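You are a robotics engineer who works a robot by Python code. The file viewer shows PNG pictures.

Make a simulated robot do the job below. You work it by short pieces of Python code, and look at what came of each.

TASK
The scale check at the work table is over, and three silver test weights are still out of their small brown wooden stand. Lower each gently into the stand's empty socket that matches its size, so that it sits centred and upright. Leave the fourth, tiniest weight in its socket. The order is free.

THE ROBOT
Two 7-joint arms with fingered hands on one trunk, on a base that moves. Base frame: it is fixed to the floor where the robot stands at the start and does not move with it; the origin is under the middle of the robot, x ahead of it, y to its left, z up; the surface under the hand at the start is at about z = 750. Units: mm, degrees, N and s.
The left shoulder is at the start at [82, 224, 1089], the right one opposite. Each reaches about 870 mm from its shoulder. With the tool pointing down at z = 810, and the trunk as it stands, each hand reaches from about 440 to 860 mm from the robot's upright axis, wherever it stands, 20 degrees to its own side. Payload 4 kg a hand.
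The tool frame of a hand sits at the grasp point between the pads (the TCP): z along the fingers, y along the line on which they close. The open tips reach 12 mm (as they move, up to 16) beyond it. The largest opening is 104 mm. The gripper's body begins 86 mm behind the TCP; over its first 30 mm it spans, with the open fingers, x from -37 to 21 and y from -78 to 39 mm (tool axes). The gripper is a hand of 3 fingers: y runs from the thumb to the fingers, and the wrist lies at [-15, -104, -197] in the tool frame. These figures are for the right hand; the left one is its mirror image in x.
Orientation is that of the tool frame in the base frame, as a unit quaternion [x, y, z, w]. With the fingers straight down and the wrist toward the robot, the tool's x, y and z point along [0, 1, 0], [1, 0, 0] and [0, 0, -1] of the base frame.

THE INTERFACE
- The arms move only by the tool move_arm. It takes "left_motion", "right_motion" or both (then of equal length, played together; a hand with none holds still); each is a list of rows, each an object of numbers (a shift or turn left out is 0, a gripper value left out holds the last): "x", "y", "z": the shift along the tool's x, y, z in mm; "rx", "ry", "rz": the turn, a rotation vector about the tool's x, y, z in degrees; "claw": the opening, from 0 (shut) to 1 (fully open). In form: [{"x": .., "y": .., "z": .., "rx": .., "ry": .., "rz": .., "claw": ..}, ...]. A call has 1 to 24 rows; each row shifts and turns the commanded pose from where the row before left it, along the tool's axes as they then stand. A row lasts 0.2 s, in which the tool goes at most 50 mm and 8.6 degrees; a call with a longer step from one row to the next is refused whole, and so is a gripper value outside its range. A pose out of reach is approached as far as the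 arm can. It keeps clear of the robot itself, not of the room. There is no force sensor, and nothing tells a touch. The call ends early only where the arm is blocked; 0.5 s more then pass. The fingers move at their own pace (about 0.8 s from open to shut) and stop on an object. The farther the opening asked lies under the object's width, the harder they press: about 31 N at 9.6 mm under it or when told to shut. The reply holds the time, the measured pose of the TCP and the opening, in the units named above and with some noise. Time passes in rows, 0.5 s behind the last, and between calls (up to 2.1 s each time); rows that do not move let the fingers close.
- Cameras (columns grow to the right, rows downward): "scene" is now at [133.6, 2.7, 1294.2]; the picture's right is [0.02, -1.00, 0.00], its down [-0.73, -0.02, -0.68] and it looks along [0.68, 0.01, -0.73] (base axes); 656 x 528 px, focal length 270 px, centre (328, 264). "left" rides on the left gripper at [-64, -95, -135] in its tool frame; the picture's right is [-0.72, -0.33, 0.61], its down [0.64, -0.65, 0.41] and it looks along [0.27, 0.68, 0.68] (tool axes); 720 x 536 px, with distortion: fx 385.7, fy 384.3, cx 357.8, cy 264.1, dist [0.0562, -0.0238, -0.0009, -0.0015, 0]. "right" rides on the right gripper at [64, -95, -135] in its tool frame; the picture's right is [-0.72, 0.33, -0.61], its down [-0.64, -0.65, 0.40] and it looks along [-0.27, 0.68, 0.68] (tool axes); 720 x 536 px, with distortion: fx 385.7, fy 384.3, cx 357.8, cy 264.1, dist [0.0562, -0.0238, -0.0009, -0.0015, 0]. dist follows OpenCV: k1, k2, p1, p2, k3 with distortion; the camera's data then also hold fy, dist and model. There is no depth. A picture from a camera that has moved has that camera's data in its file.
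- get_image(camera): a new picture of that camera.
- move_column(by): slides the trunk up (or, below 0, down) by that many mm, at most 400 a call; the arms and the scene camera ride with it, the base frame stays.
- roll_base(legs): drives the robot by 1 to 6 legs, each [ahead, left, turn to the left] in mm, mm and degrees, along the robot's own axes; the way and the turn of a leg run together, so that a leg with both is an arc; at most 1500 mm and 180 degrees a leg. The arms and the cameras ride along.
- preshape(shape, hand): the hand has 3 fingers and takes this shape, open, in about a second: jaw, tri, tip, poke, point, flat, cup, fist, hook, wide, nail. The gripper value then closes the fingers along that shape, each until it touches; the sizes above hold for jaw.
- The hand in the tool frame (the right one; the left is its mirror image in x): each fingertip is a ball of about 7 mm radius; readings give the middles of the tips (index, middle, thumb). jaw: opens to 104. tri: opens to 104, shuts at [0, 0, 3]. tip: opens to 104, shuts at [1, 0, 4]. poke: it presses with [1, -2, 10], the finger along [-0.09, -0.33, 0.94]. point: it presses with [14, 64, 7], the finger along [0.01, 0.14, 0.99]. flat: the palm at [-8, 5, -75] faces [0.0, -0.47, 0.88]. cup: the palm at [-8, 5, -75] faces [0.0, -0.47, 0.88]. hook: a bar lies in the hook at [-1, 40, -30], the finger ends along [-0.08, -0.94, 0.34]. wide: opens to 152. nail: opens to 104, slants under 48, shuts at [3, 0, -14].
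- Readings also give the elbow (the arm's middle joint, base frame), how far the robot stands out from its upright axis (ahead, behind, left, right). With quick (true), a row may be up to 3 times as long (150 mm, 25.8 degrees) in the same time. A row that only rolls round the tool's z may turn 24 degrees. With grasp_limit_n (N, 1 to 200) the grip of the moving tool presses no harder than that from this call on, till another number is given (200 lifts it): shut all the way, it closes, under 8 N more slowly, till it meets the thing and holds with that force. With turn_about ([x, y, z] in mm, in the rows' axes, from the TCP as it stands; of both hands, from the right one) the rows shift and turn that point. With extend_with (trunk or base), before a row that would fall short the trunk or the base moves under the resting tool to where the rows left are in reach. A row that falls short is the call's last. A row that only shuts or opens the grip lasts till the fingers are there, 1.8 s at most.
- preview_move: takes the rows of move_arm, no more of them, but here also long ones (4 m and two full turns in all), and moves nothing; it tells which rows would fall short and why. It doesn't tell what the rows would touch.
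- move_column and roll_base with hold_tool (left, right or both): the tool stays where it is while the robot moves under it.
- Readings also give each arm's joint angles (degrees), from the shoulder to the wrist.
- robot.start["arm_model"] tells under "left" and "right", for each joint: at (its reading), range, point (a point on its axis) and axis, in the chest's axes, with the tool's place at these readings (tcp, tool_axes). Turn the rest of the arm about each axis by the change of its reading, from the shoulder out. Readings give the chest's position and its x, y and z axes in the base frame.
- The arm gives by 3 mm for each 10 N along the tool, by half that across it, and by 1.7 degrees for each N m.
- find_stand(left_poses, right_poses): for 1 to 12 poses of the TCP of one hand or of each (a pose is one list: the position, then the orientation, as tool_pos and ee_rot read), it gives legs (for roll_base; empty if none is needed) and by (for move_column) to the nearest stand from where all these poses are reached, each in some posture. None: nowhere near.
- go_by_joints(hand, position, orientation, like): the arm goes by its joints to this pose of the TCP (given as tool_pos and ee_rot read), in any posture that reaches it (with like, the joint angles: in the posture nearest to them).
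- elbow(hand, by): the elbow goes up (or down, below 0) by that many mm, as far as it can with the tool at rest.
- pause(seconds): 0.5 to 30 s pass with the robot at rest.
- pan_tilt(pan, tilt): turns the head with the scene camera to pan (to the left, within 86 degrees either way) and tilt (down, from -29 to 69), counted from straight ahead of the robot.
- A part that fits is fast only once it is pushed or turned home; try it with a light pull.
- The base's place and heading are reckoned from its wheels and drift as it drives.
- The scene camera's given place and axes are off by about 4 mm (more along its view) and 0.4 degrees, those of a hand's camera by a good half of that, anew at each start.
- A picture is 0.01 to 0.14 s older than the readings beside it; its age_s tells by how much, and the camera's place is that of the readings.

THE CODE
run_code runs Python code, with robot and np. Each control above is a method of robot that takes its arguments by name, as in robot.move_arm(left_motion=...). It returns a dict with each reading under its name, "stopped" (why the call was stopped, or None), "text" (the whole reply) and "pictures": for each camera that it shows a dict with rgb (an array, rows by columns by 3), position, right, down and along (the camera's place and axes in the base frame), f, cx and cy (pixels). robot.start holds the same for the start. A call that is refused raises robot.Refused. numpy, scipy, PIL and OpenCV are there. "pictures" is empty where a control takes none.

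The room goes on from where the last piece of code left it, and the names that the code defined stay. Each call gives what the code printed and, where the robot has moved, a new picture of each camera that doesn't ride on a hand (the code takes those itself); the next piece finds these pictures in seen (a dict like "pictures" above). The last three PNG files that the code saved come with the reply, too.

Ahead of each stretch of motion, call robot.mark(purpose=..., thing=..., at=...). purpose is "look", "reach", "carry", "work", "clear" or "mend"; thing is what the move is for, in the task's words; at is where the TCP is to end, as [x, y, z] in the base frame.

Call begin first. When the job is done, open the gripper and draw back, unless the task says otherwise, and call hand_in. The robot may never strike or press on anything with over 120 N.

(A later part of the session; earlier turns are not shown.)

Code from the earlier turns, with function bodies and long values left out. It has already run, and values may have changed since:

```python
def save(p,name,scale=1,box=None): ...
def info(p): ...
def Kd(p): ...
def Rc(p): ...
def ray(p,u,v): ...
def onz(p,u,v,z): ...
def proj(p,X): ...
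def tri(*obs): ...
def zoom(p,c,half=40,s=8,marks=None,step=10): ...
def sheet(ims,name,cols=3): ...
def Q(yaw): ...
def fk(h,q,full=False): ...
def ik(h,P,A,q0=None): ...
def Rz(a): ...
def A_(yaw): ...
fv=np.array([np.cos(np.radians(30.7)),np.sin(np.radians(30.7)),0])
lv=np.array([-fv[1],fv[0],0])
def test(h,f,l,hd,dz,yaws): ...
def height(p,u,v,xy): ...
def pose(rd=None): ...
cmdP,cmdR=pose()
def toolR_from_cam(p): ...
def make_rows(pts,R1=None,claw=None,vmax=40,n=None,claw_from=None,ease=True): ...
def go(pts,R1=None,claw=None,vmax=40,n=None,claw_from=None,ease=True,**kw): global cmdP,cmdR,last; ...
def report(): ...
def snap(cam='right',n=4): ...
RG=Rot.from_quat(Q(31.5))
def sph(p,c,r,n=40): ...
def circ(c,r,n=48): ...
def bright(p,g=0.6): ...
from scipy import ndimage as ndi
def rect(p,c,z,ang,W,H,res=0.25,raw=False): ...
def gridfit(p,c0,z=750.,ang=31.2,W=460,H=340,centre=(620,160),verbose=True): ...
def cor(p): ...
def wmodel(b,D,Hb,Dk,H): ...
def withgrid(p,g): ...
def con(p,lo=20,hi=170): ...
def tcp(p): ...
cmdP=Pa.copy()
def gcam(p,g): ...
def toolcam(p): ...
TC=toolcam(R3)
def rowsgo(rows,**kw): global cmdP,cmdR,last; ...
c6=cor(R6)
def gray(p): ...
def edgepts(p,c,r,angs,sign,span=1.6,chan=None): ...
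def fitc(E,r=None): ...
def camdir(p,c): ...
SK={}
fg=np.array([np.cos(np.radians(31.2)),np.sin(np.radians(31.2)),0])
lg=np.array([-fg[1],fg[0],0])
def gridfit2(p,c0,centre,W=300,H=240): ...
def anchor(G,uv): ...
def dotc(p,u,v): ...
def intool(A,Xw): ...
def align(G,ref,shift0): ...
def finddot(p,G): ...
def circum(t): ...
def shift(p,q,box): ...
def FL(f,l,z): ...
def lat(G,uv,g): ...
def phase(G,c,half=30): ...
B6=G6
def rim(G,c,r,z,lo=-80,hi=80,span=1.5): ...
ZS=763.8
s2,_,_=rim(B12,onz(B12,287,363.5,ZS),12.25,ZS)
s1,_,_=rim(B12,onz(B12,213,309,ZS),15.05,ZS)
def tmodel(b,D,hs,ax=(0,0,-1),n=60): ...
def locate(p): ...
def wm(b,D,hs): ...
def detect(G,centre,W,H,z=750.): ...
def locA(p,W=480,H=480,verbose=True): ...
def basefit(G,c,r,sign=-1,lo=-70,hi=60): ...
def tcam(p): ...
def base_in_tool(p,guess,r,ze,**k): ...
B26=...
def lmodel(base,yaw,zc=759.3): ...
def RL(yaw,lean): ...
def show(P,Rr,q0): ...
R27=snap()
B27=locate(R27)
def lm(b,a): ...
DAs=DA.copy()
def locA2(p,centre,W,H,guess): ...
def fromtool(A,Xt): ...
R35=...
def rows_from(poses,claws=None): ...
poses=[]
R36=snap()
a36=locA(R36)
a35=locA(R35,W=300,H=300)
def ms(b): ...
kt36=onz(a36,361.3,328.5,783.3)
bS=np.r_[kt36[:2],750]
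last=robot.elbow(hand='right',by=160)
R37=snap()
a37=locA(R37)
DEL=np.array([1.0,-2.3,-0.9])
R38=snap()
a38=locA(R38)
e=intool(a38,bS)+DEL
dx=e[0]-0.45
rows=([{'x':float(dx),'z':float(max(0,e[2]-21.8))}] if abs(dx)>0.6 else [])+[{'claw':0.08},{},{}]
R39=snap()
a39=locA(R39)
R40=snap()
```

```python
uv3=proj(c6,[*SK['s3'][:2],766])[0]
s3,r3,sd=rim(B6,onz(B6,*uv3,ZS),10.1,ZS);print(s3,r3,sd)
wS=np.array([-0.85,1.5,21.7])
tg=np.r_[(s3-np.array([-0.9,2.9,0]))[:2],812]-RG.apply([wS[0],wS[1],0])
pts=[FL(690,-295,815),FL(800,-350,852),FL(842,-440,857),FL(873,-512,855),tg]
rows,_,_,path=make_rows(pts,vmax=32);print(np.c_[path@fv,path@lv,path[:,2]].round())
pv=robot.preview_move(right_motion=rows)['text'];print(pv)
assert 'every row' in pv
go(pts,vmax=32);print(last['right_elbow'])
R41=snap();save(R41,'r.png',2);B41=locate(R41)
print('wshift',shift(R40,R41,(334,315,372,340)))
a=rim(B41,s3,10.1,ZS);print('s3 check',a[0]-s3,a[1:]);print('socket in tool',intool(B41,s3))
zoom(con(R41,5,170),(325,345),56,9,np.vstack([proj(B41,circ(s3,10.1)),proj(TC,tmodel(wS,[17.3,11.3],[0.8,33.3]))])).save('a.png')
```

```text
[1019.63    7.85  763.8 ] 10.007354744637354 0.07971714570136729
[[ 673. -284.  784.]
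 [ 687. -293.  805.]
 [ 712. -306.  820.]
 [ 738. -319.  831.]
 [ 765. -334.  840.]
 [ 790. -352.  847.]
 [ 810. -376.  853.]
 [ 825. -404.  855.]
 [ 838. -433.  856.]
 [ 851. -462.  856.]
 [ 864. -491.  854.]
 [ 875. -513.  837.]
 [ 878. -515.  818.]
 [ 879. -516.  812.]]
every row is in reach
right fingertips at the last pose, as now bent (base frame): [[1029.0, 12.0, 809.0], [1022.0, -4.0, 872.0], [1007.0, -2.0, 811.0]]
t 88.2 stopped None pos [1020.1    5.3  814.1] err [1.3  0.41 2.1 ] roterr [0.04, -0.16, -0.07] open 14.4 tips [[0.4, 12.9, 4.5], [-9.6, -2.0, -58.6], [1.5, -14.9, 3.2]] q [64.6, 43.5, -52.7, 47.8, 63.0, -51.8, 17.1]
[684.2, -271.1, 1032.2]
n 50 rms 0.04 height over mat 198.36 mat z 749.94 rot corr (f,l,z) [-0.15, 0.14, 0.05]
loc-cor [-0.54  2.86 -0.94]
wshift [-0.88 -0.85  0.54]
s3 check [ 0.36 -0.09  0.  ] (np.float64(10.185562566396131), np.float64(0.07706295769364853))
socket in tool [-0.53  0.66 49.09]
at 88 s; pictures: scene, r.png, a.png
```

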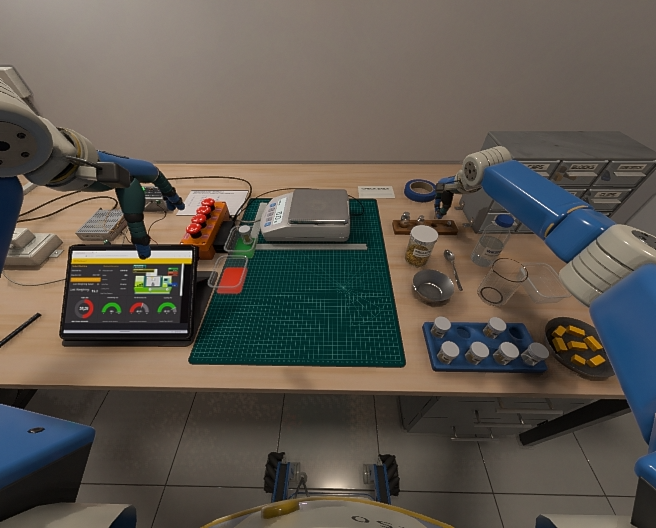

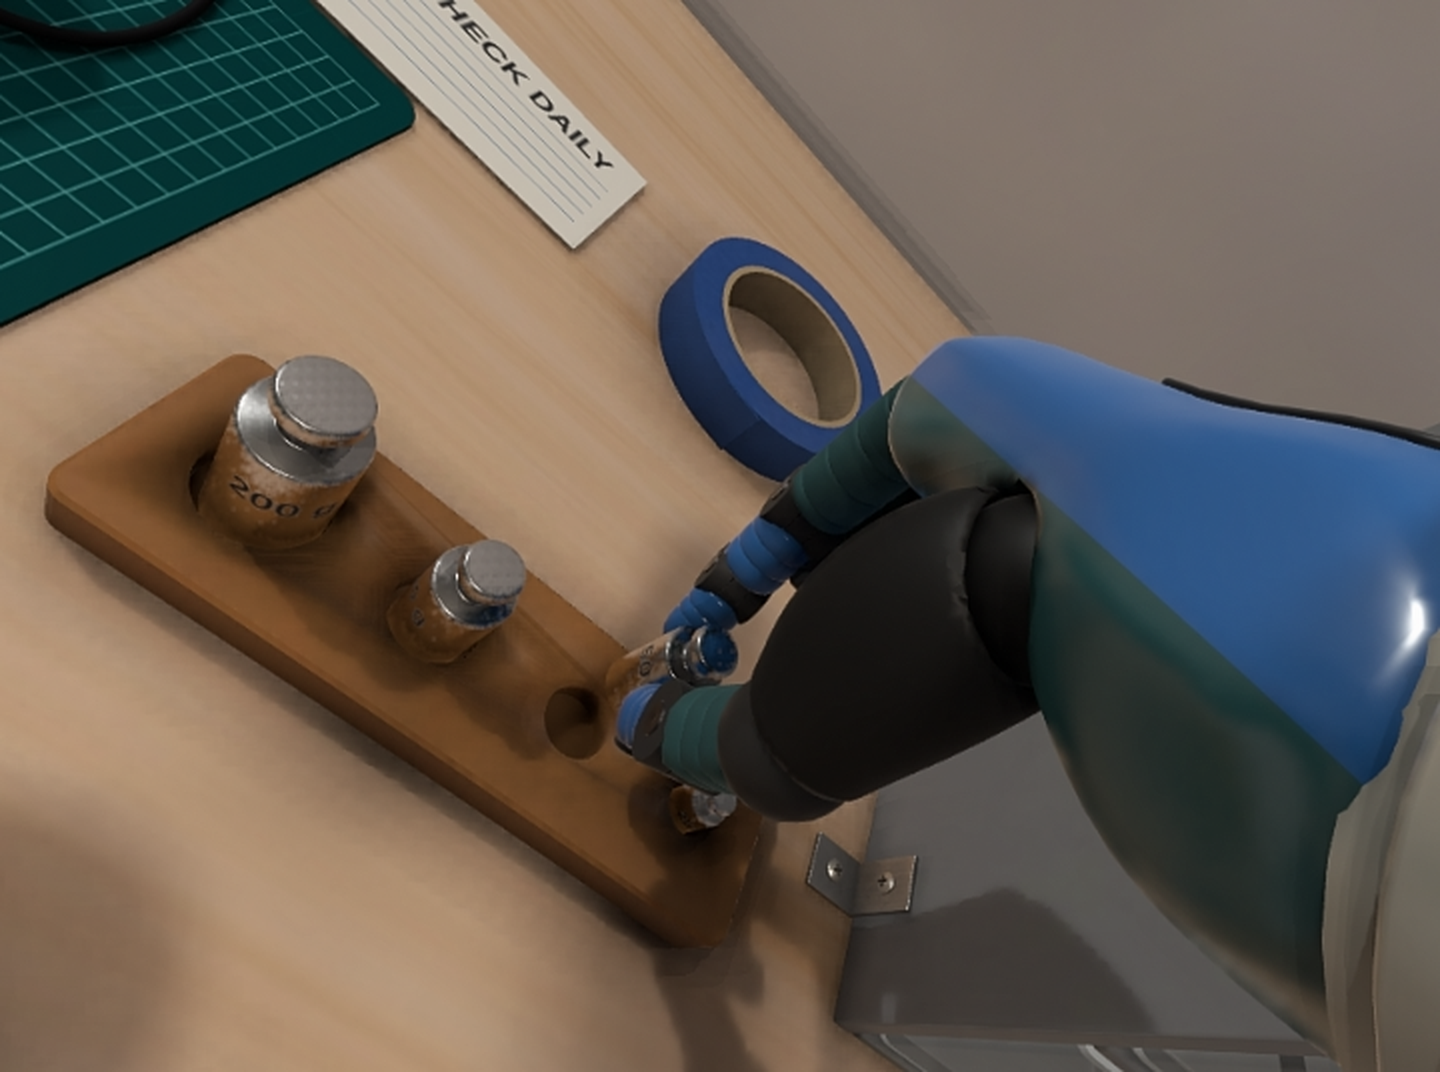

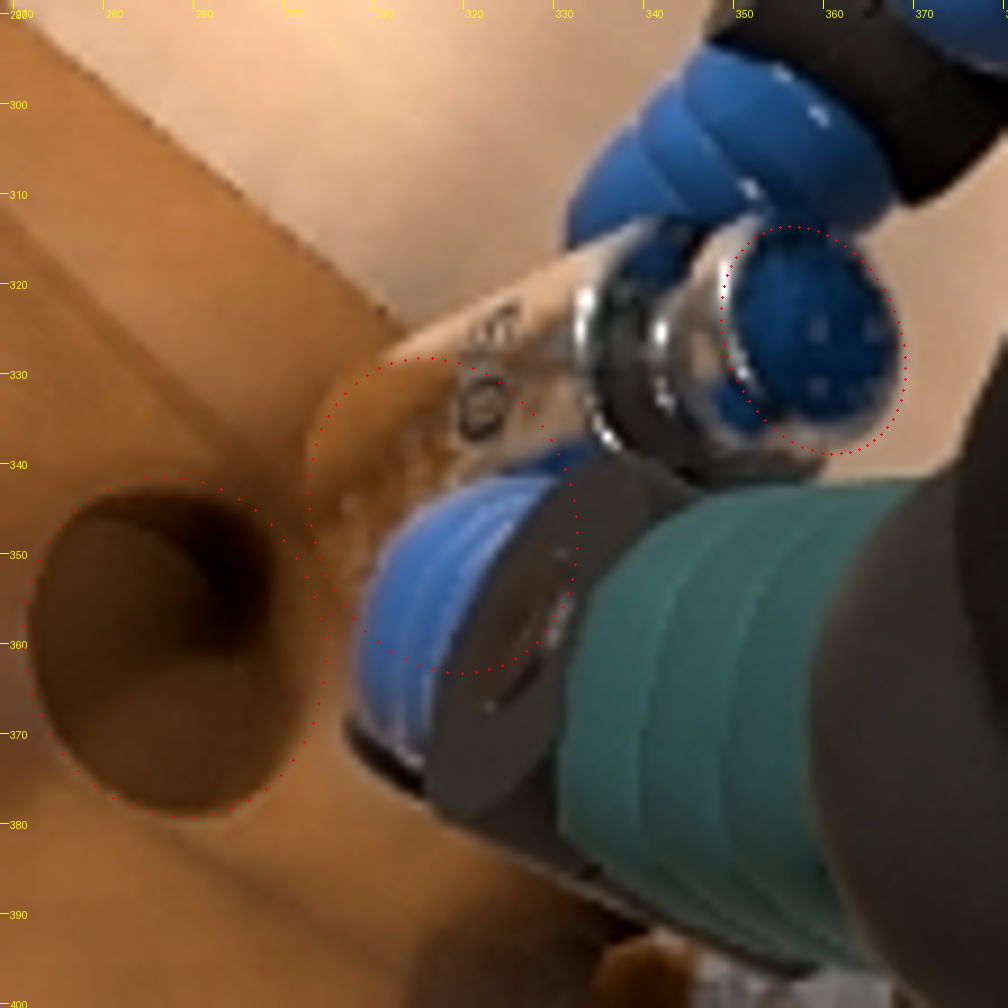

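```python
wS=np.array([-0.35,1.55,21.7])
go([cmdP+cmdR.apply([-0.45,-0.65,10]),cmdP+cmdR.apply([-0.45,-0.65,25])],vmax=9)
R42=snap();B42=locate(R42)
a=rim(B42,s3,10.05,ZS,lo=-60,hi=45,span=1.0);print('s3 check',a[0]-s3,a[1:])
print('base fit',base_in_tool(R42,wS,8.65,20.9,lo=-70,hi=10))
print('socket minus weight',intool(B42,s3)-wS,intool(B42,a[0])-wS,'wshift',shift(R41,R42,(334,315,372,340)))
zoom(con(R42,5,150),(322,342),36,14,np.vstack([proj(TC,tmodel(wS,[17.3],[0.8])),proj(B42,circ(s3,10.05))])).save('a.png')
```

```text
t 89.6 stopped None pos [1017.9    4.1  787.9] err [-0.58 -0.07  0.9 ] roterr [0.0, -0.0, -0.07] open 14.4 tips [[0.4, 12.9, 4.5], [-9.6, -2.0, -58.6], [1.5, -14.9, 3.2]] q [64.0, 42.4, -55.8, 45.5, 64.6, -48.4, 16.9]
n 34 rms 0.03 height over mat 172.68 mat z 749.82 rot corr (f,l,z) [-0.14, 0.07, -0.05]
loc-cor [-0.12  2.64 -0.82]
s3 check [-0.13  0.16  0.  ] (np.float64(10.780871894044036), np.float64(0.16787672246501975))
base fit (array([-0.25,  1.87, 20.9 ]), np.float64(0.12), np.float64(8.59))
socket minus weight [-0.66  0.64  1.44] [-0.46  0.62  1.44] wshift [ 0.04 -0.02  0.96]
at 90 s; pictures: scene, a.png
```

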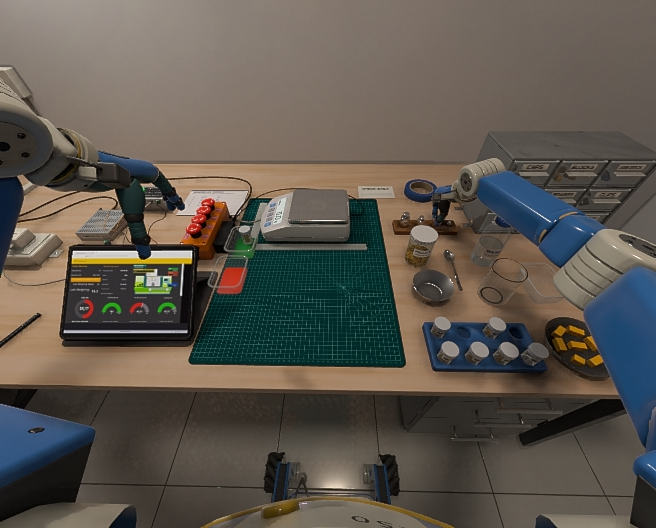

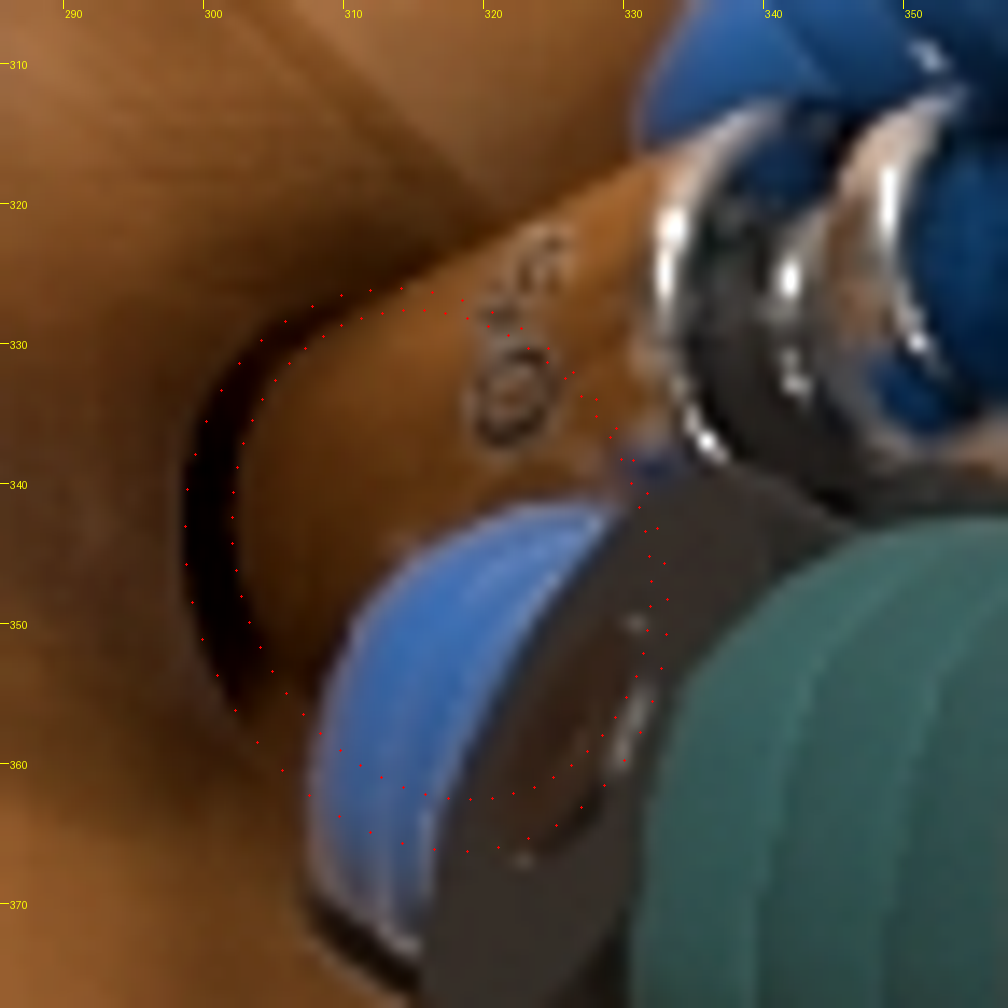

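```python
wS=np.array([-0.25,1.85,21.7])
rowsgo([{'x':-0.5,'y':0.35,'z':0.8},{'z':1.8},{'z':2.3},{'z':2.3},{'z':1.8},{'z':1.0}])
R43=snap();B43=locate(R43)
print('socket minus weight',intool(B43,s3)-wS,'wshift',shift(R42,R43,(334,315,372,340)))
zoom(con(R43,5,150),(335,338),42,12,proj(B43,circ(s3,10.05))).save('a.png')
```

```text
t 91.2 stopped None pos [1018.2    3.7  778.2] err [-0.84 -0.23  1.2 ] roterr [0.0, -0.0, -0.07] open 13.7 tips [[0.4, 12.9, 4.5], [-9.6, -2.0, -58.6], [1.4, -14.8, 2.8]] q [63.6, 41.4, -55.6, 43.8, 64.8, -47.4, 15.9]
n 21 rms 0.04 height over mat 163.63 mat z 750.67 rot corr (f,l,z) [-0.16, 0.1, -0.0]
loc-cor [-2.05  1.69 -1.67]
socket minus weight [ 0.62 -0.58 -7.65] wshift [-0.62 -0.65  0.77]
at 91 s; pictures: scene, a.png
```

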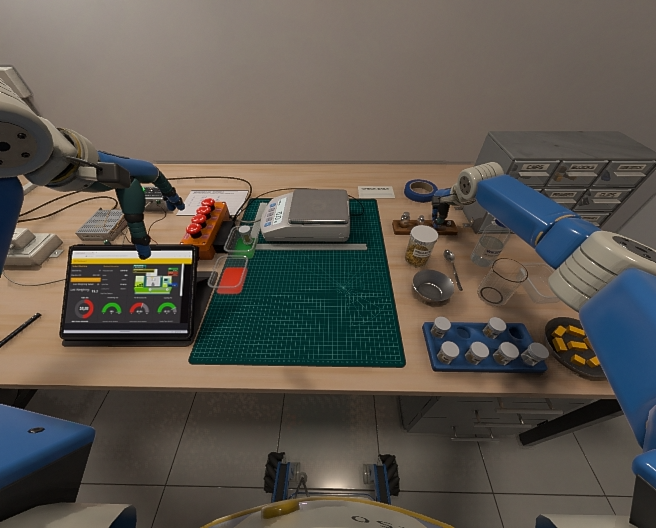

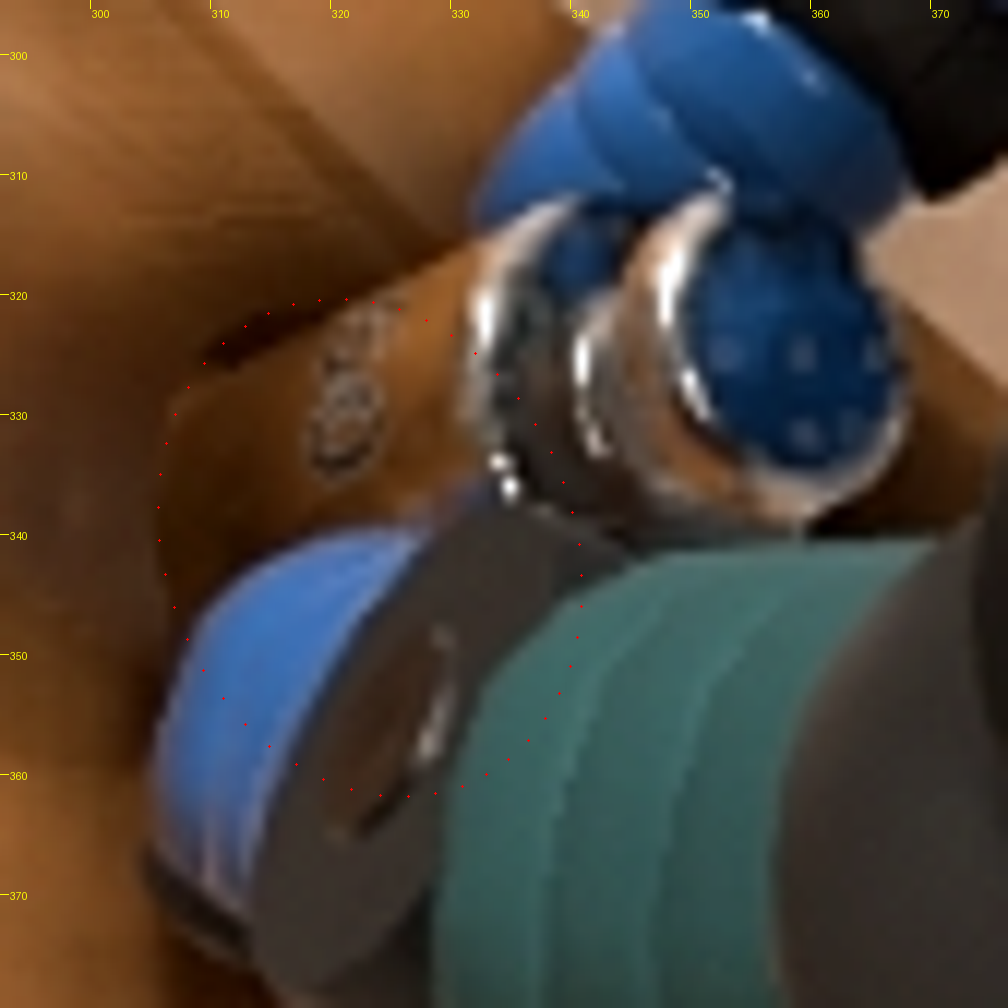

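```python
rowsgo([{'x':0.2,'y':-0.3,'z':0.8},{'z':0.6}])
R44=snap();B44=locate(R44)
print('socket minus weight',intool(B44,s3)-wS,'wshift',shift(R43,R44,(334,315,372,340)))
robot.mark(purpose='clear',thing='small silver test weight',at=[float(cmdP[0]),float(cmdP[1]),860])
rowsgo([{'claw':0.16},{'claw':0.24},{'claw':0.36}])
R45=snap();B45=locate(R45);print('wshift',shift(R44,R45,(334,315,372,340)))
save(R45,'r.png',2)
sheet([zoom(con(R44,5,150),(335,338),42,10),zoom(con(R45,5,150),(335,338),42,10,proj(B45,np.vstack([circ(s3,10.05),wm(s3-[0,0,9.1],[11.3],[33.3])])))],'a.png',2)
```

```text
t 91.8 stopped None pos [1018.1    5.2  777. ] err [-0.58  1.26  1.4 ] roterr [0.04, -0.16, -0.01] open 13.7 tips [[0.4, 12.9, 4.5], [-9.6, -2.0, -58.6], [1.4, -14.8, 2.8]] q [63.5, 41.5, -55.6, 44.1, 64.6, -47.3, 16.2]
n 25 rms 0.04 height over mat 163.08 mat z 748.82 rot corr (f,l,z) [-0.09, 0.09, 0.03]
loc-cor [-1.6   2.97  0.18]
socket minus weight [-0.62 -0.27 -8.01] wshift [0.05 0.02 0.98]
t 93.6 stopped None pos [1017.7    3.7  777.2] err [-0.98 -0.24  1.6 ] roterr [0.0, -0.0, -0.17] open 43.2 tips [[0.5, 27.8, 2.7], [-9.1, -4.2, -48.3], [0.0, -27.1, 2.5]] q [63.4, 41.4, -55.6, 44.1, 64.5, -47.3, 16.2]
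n 22 rms 0.03 height over mat 161.61 mat z 750.79 rot corr (f,l,z) [-0.08, 0.18, -0.07]
loc-cor [-0.46  2.44 -1.79]
wshift [-0.77  2.24  0.68]
at 94 s; pictures: scene, r.png, a.png
```

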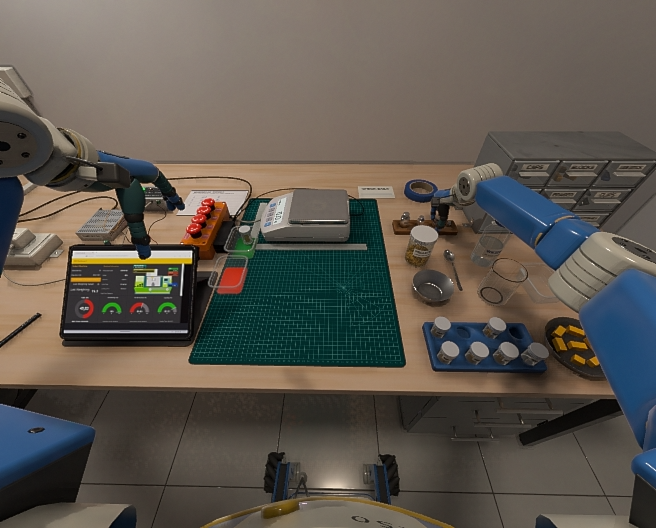

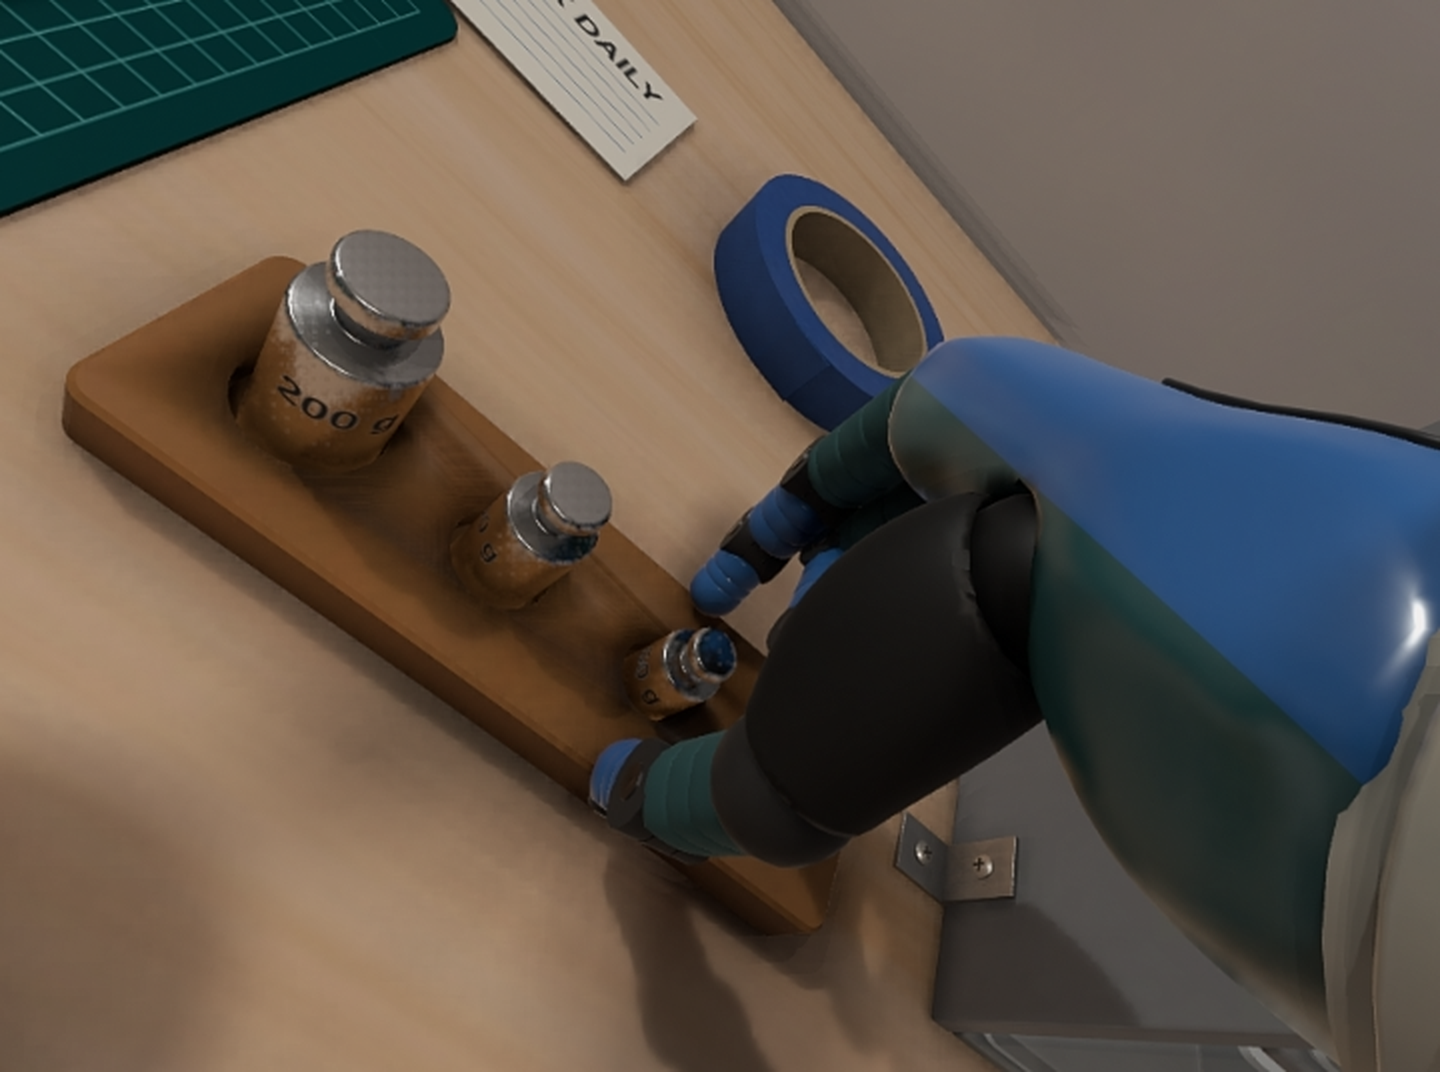

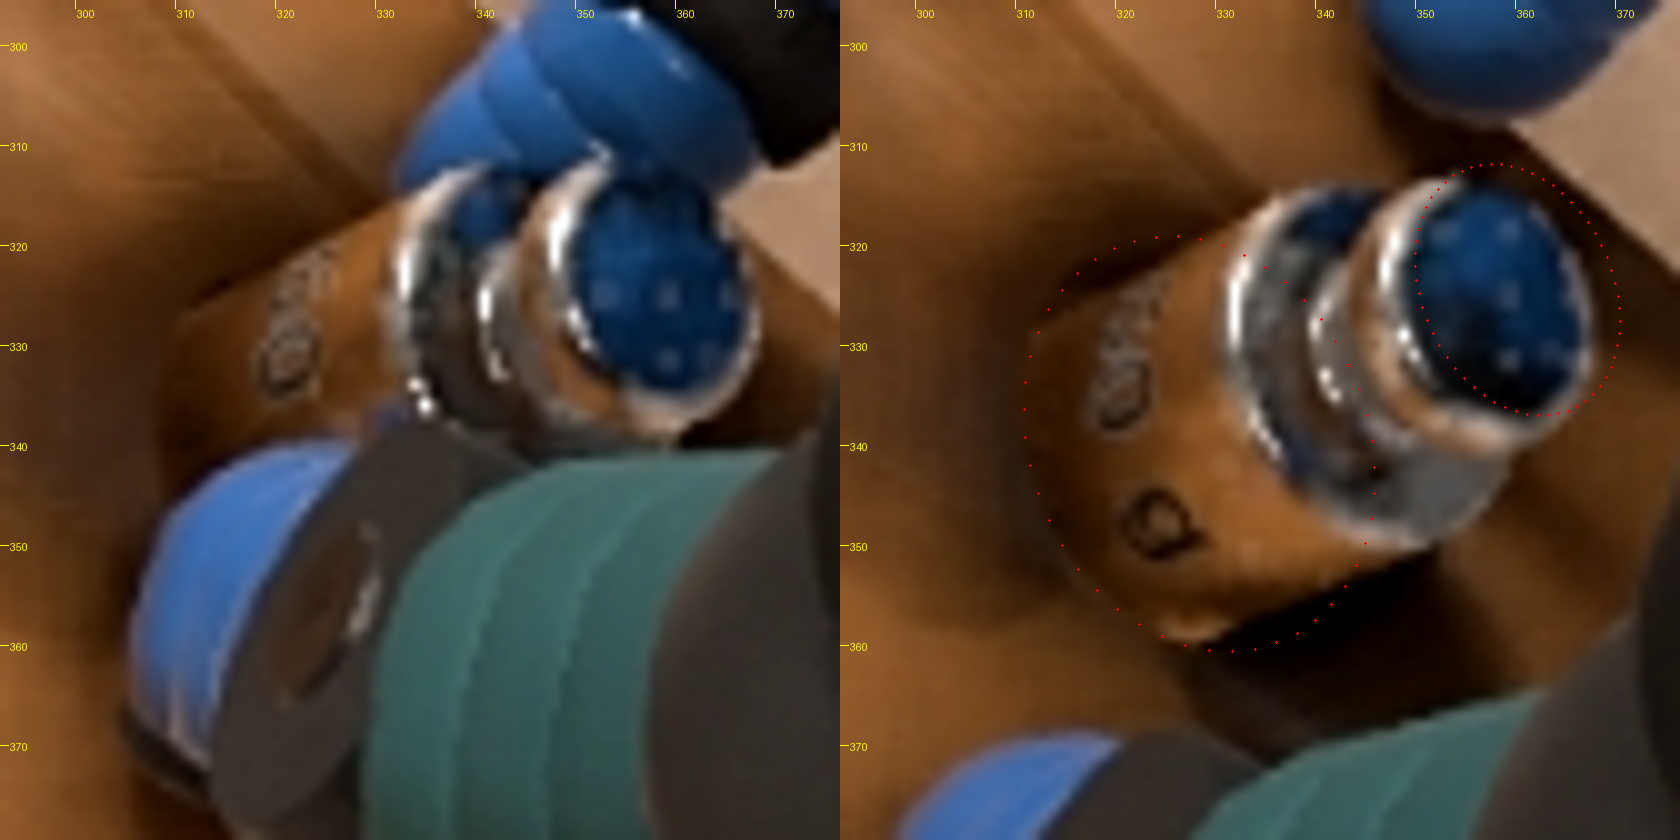

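```python
go([cmdP+[0,0,70],cmdP+np.array([0,0,115])-25*fv+25*lv],claw=0.9,claw_from=0.36,vmax=30)
R46=snap();B46=locate(R46);save(R46,'r.png',2)
mod=np.vstack([circ(s1,15.05),wm(s1-[0,0,9.5],[18],[53]),circ(s2,12.25),wm(s2-[0,0,9.5],[14],[42.5]),circ(s3,10.05),wm(s3-[0,0,9.5],[11.3],[33.3])])
sheet([zoom(con(R41,5,190),(150,225),60,7,proj(B41,mod)),zoom(con(R41,5,190),(230,298),42,10,proj(B41,mod)),zoom(con(R45,5,190),(172,175),70,6,proj(B45,mod)),zoom(con(R45,5,190),(268,268),52,8,proj(B45,mod))],'a.png',2)
zoom(con(R46,5,190),proj(B46,s2+[0,0,15])[0],84,7,proj(B46,mod)).save('b.png')
```

```text
t 96.1 stopped None pos [984.3  11.2 891.6] err [-0.12 -1.47  1.  ] roterr [0.04, -0.16, -0.17] open 90.6 tips [[-0.1, 53.5, 3.9], [-8.6, -3.6, -46.9], [0.1, -55.3, 2.6]] q [68.2, 51.6, -52.9, 64.4, 62.9, -62.4, 26.9]
n 124 rms 0.04 height over mat 276.69 mat z 747.91 rot corr (f,l,z) [-0.11, 0.08, -0.05]
loc-cor [-1.35  2.8   1.09]
at 96 s; pictures: scene, r.png, a.png, b.png
```

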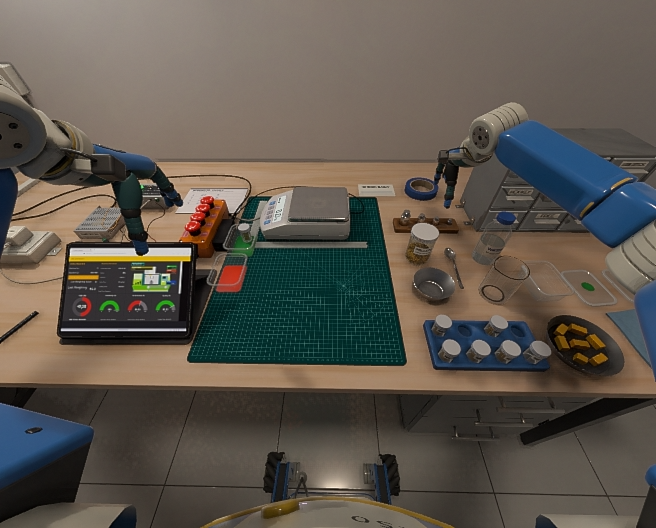

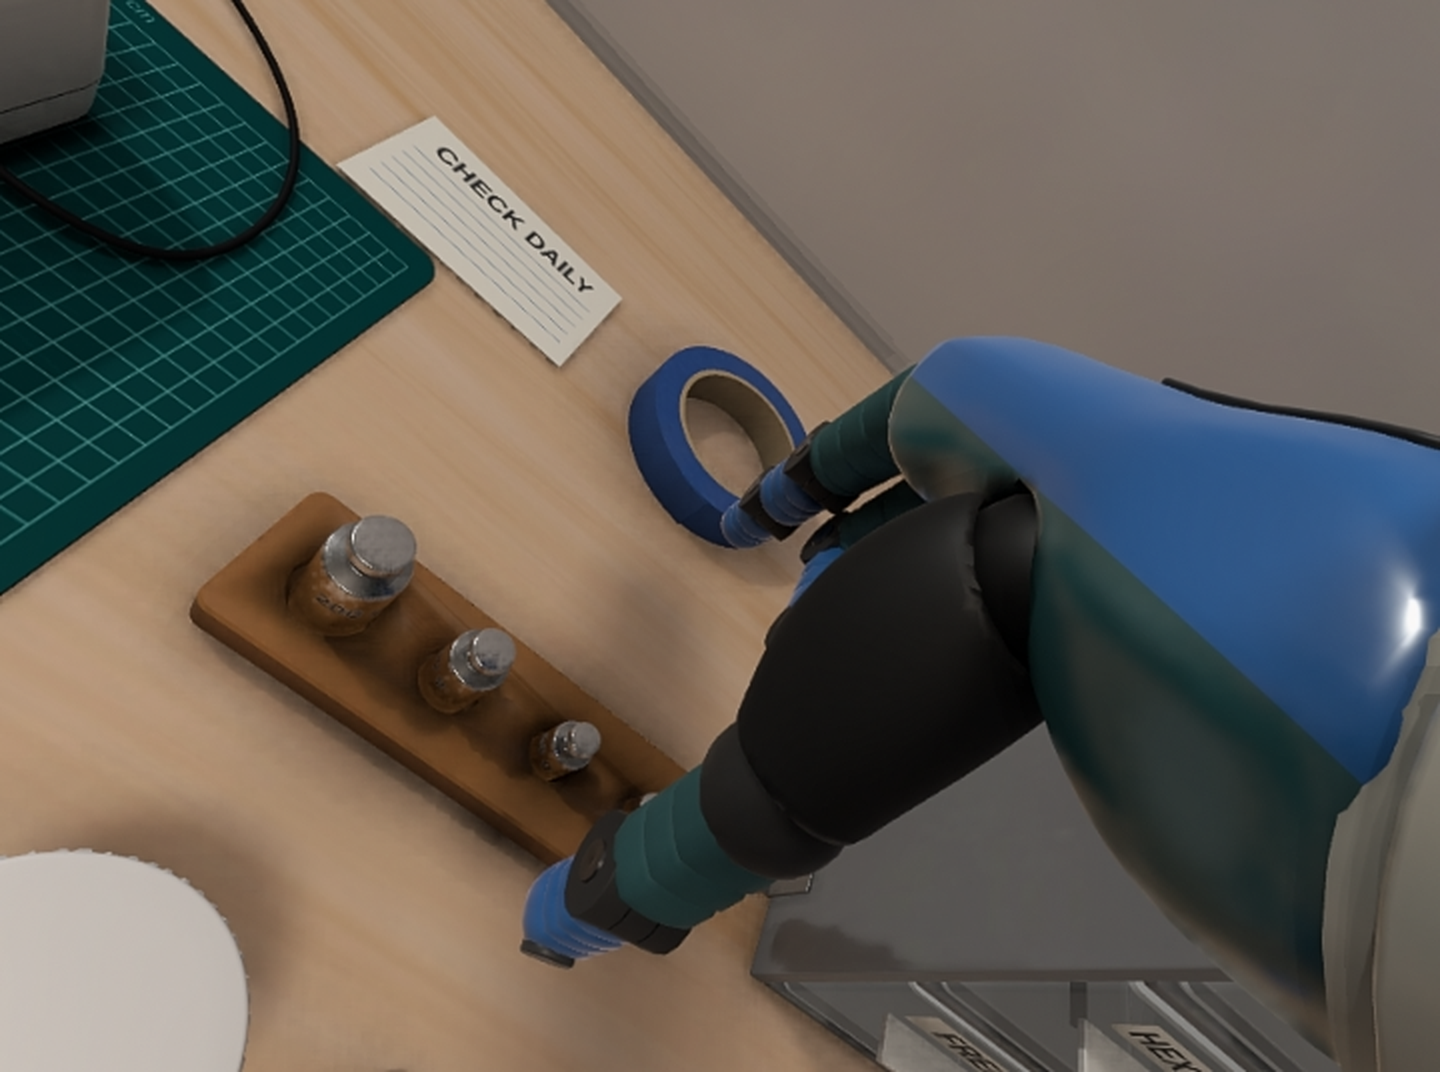

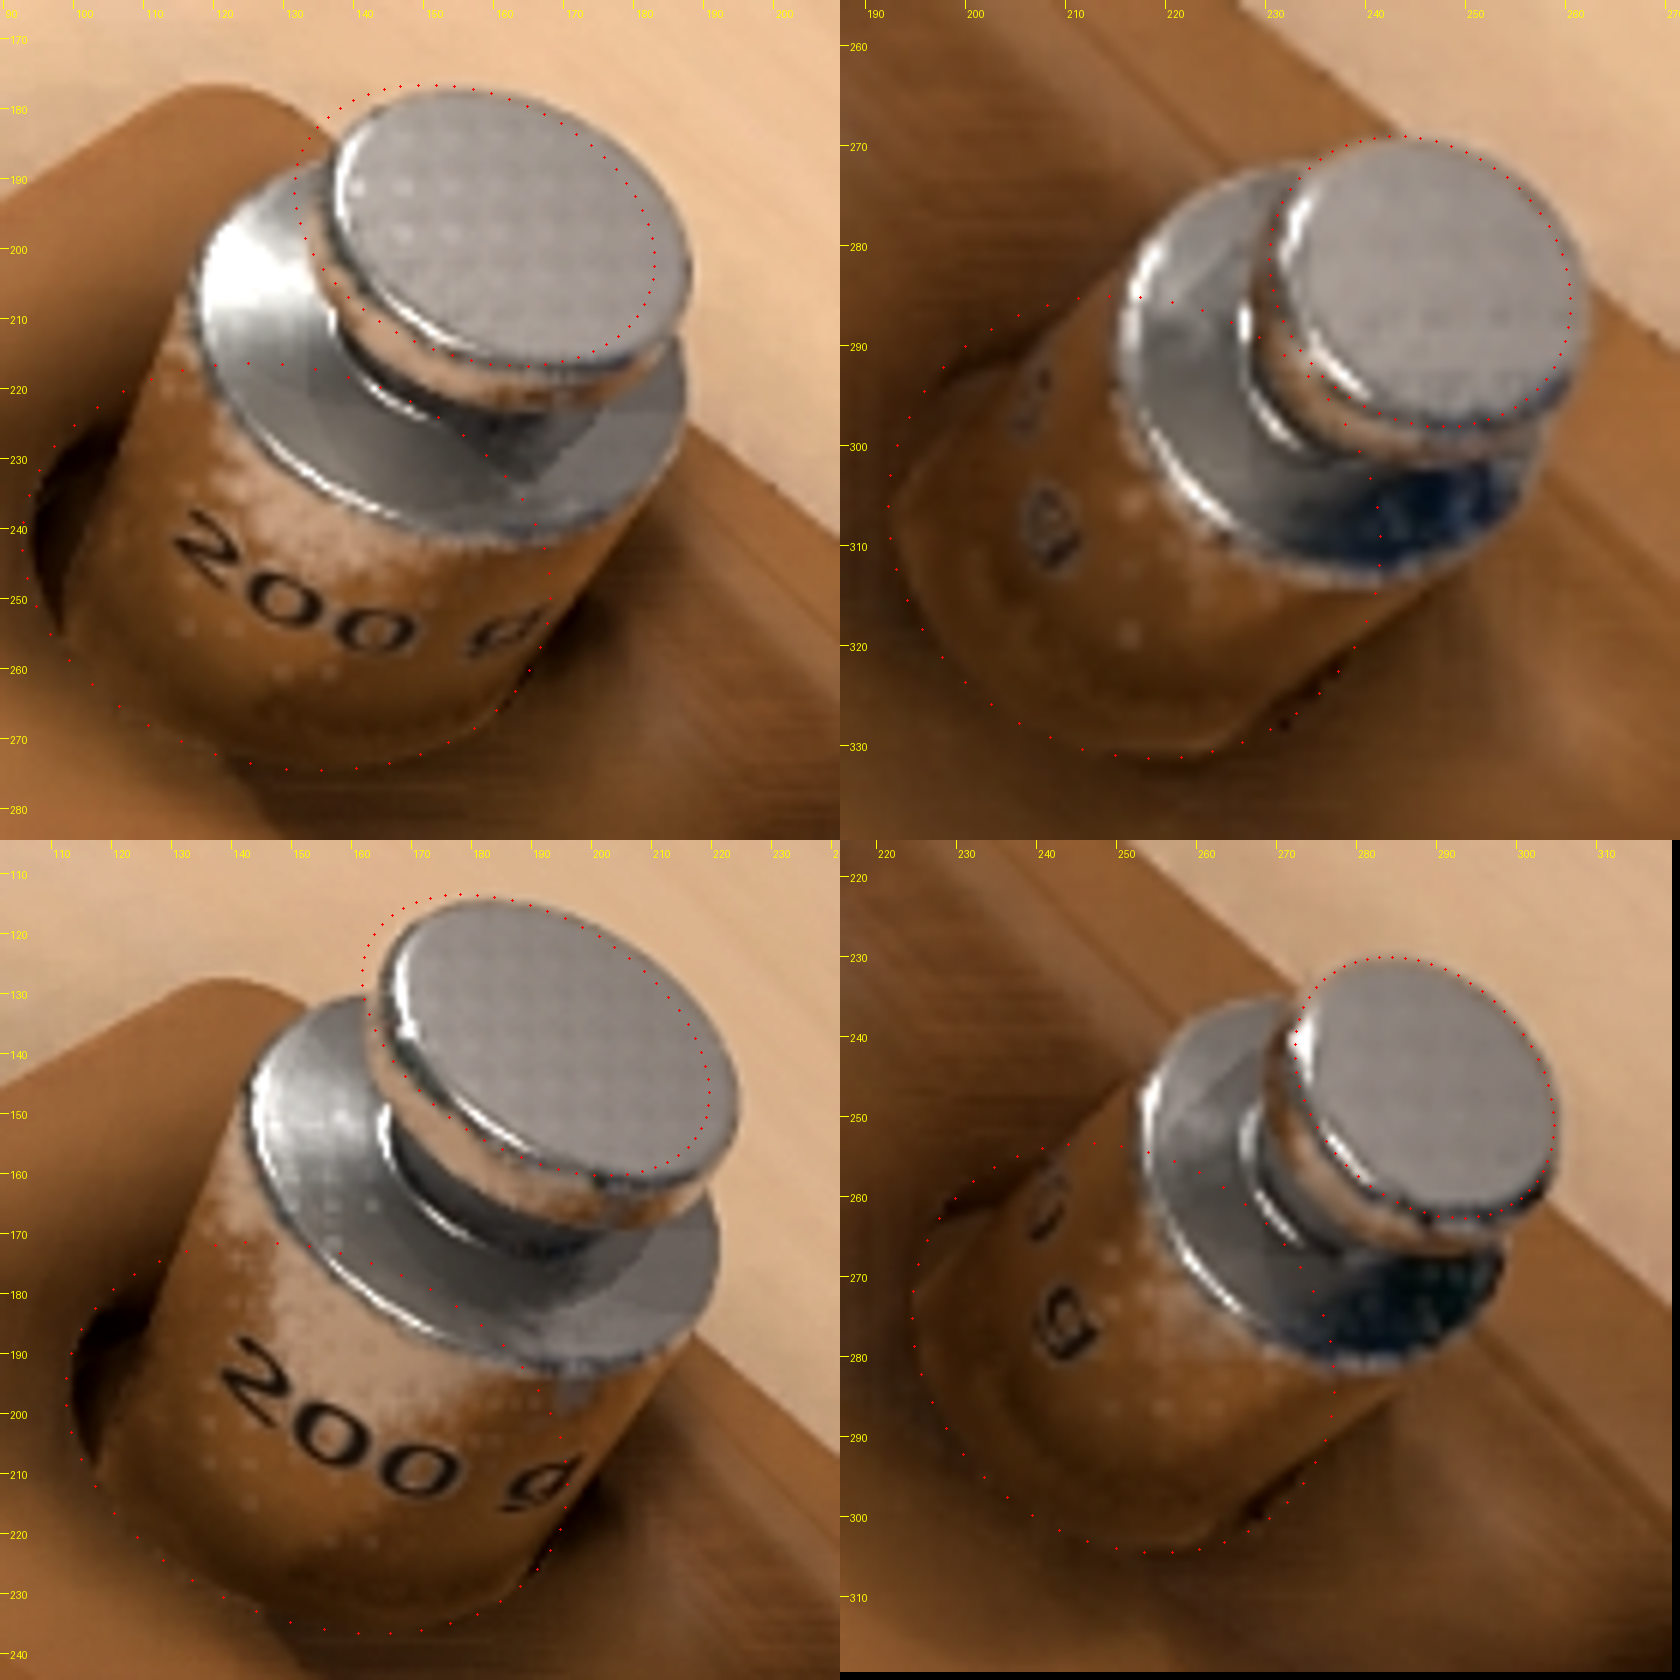

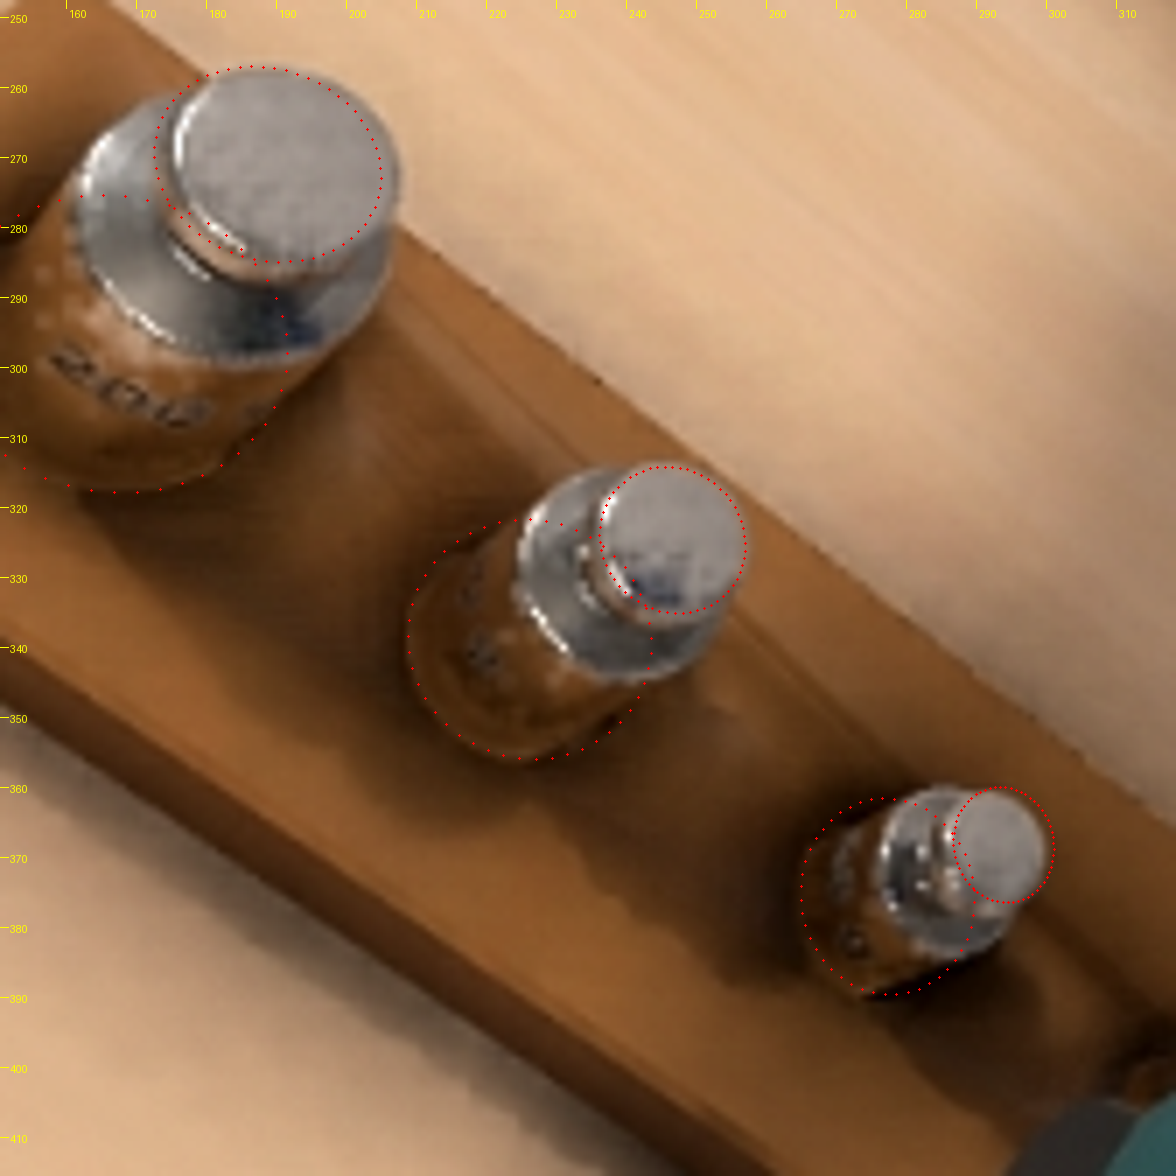

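```python
Xk,e=tri((B41,162.8,197.3),(B45,196,137.3),(B46,191.3,271),(B27,296.6,341));print('big top',Xk,e,'offset f,l',(Xk-s1)@fg,(Xk-s1)@lg,'above rim',Xk[2]-ZS)
Xm,e=tri((B41,247,283.7),(B45,288.7,246.3),(B46,246.8,324.5));print('mid top',Xm,e,(Xm-s2)@fg,(Xm-s2)@lg,Xm[2]-ZS)
Xs,e=tri((B45,357.7,326),(B46,293,368.5));print('small top',Xs,e,(Xs-s3)@fg,(Xs-s3)@lg,Xs[2]-ZS)
# silhouettes of the big body: distance of each edge ray from the vertical through its knob
def sil(G,uv,X):
    o,r=ray(G,*uv);n=np.cross(r,[0,0,1.]);n/=np.linalg.norm(n);t=((X-o)[:2]@r[:2])/(r[:2]@r[:2]);return round(float((o-X)@n),2),round(float(o[2]+t*r[2]),1)
def edge(G,X,z,side):
    o=G['position'];d=(X-o)*[1,1,0];D=np.linalg.norm(d);d/=D;n=np.cross(d,[0,0,1.])*side
    rr=np.arange(11.5,16.5,.03);pts_=np.array([X[0],X[1],z])+np.outer(rr,n);uv=proj(G,pts_)
    col=np.array([ndi.map_coordinates(np.asarray(G['rgb'],float)[...,c],[uv[:,1],uv[:,0]],order=3) for c in range(3)])
    gr=np.linalg.norm(np.gradient(ndi.gaussian_filter1d(col,4,axis=1),axis=1),axis=0);i=gr.argmax();return abs(sil(G,uv[i],X)[0])
for nm,G in (('41',B41),('45',B45),('26',B26),('27',B27)):
    print(nm,'left',[edge(G,Xk,z,-1) for z in (766,772,778,784,790)],'right',[edge(G,Xk,z,1) for z in (766,772,778,784,790)])
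m2=wm([Xk[0],Xk[1],Xk[2]-53],[27.6]*4+[18],[9.5,19,29,38.5,53])
sheet([zoom(con(R45,5,190),(172,175),70,6,proj(B45,m2)),zoom(con(R27,5,190),(275,352),46,9,proj(B27,m2))],'a.png',2)
```

```text
big top [971.85  87.86 807.6 ] [0.3, 0.2, 0.1, 0.1] offset f,l 0.6390774368105493 -0.9994295857841254 above rim 43.79657756165557
mid top [996.41  47.39 795.86] [0.3, 0.2, 0.2] 0.6907550929041255 -0.2428116072374019 32.0578533346461
small top [1020.28    7.78  785.24] [0.1, 0.1] 0.5177323495563484 -0.39982567945450337 21.43689291101373
41 left [12.81, 12.75, 12.78, 12.72, 12.08] right [11.9, 13.74, 13.72, 13.72, 13.74]
45 left [13.02, 13.1, 13.04, 12.96, 12.25] right [13.37, 12.31, 13.43, 13.4, 13.43]
26 left [13.24, 13.21, 13.06, 13.24, 11.77] right [13.27, 13.36, 14.33, 13.33, 12.95]
27 left [13.17, 13.11, 13.23, 12.08, 13.11] right [13.26, 13.17, 13.41, 12.52, 13.32]
at 96 s; pictures: a.png
```

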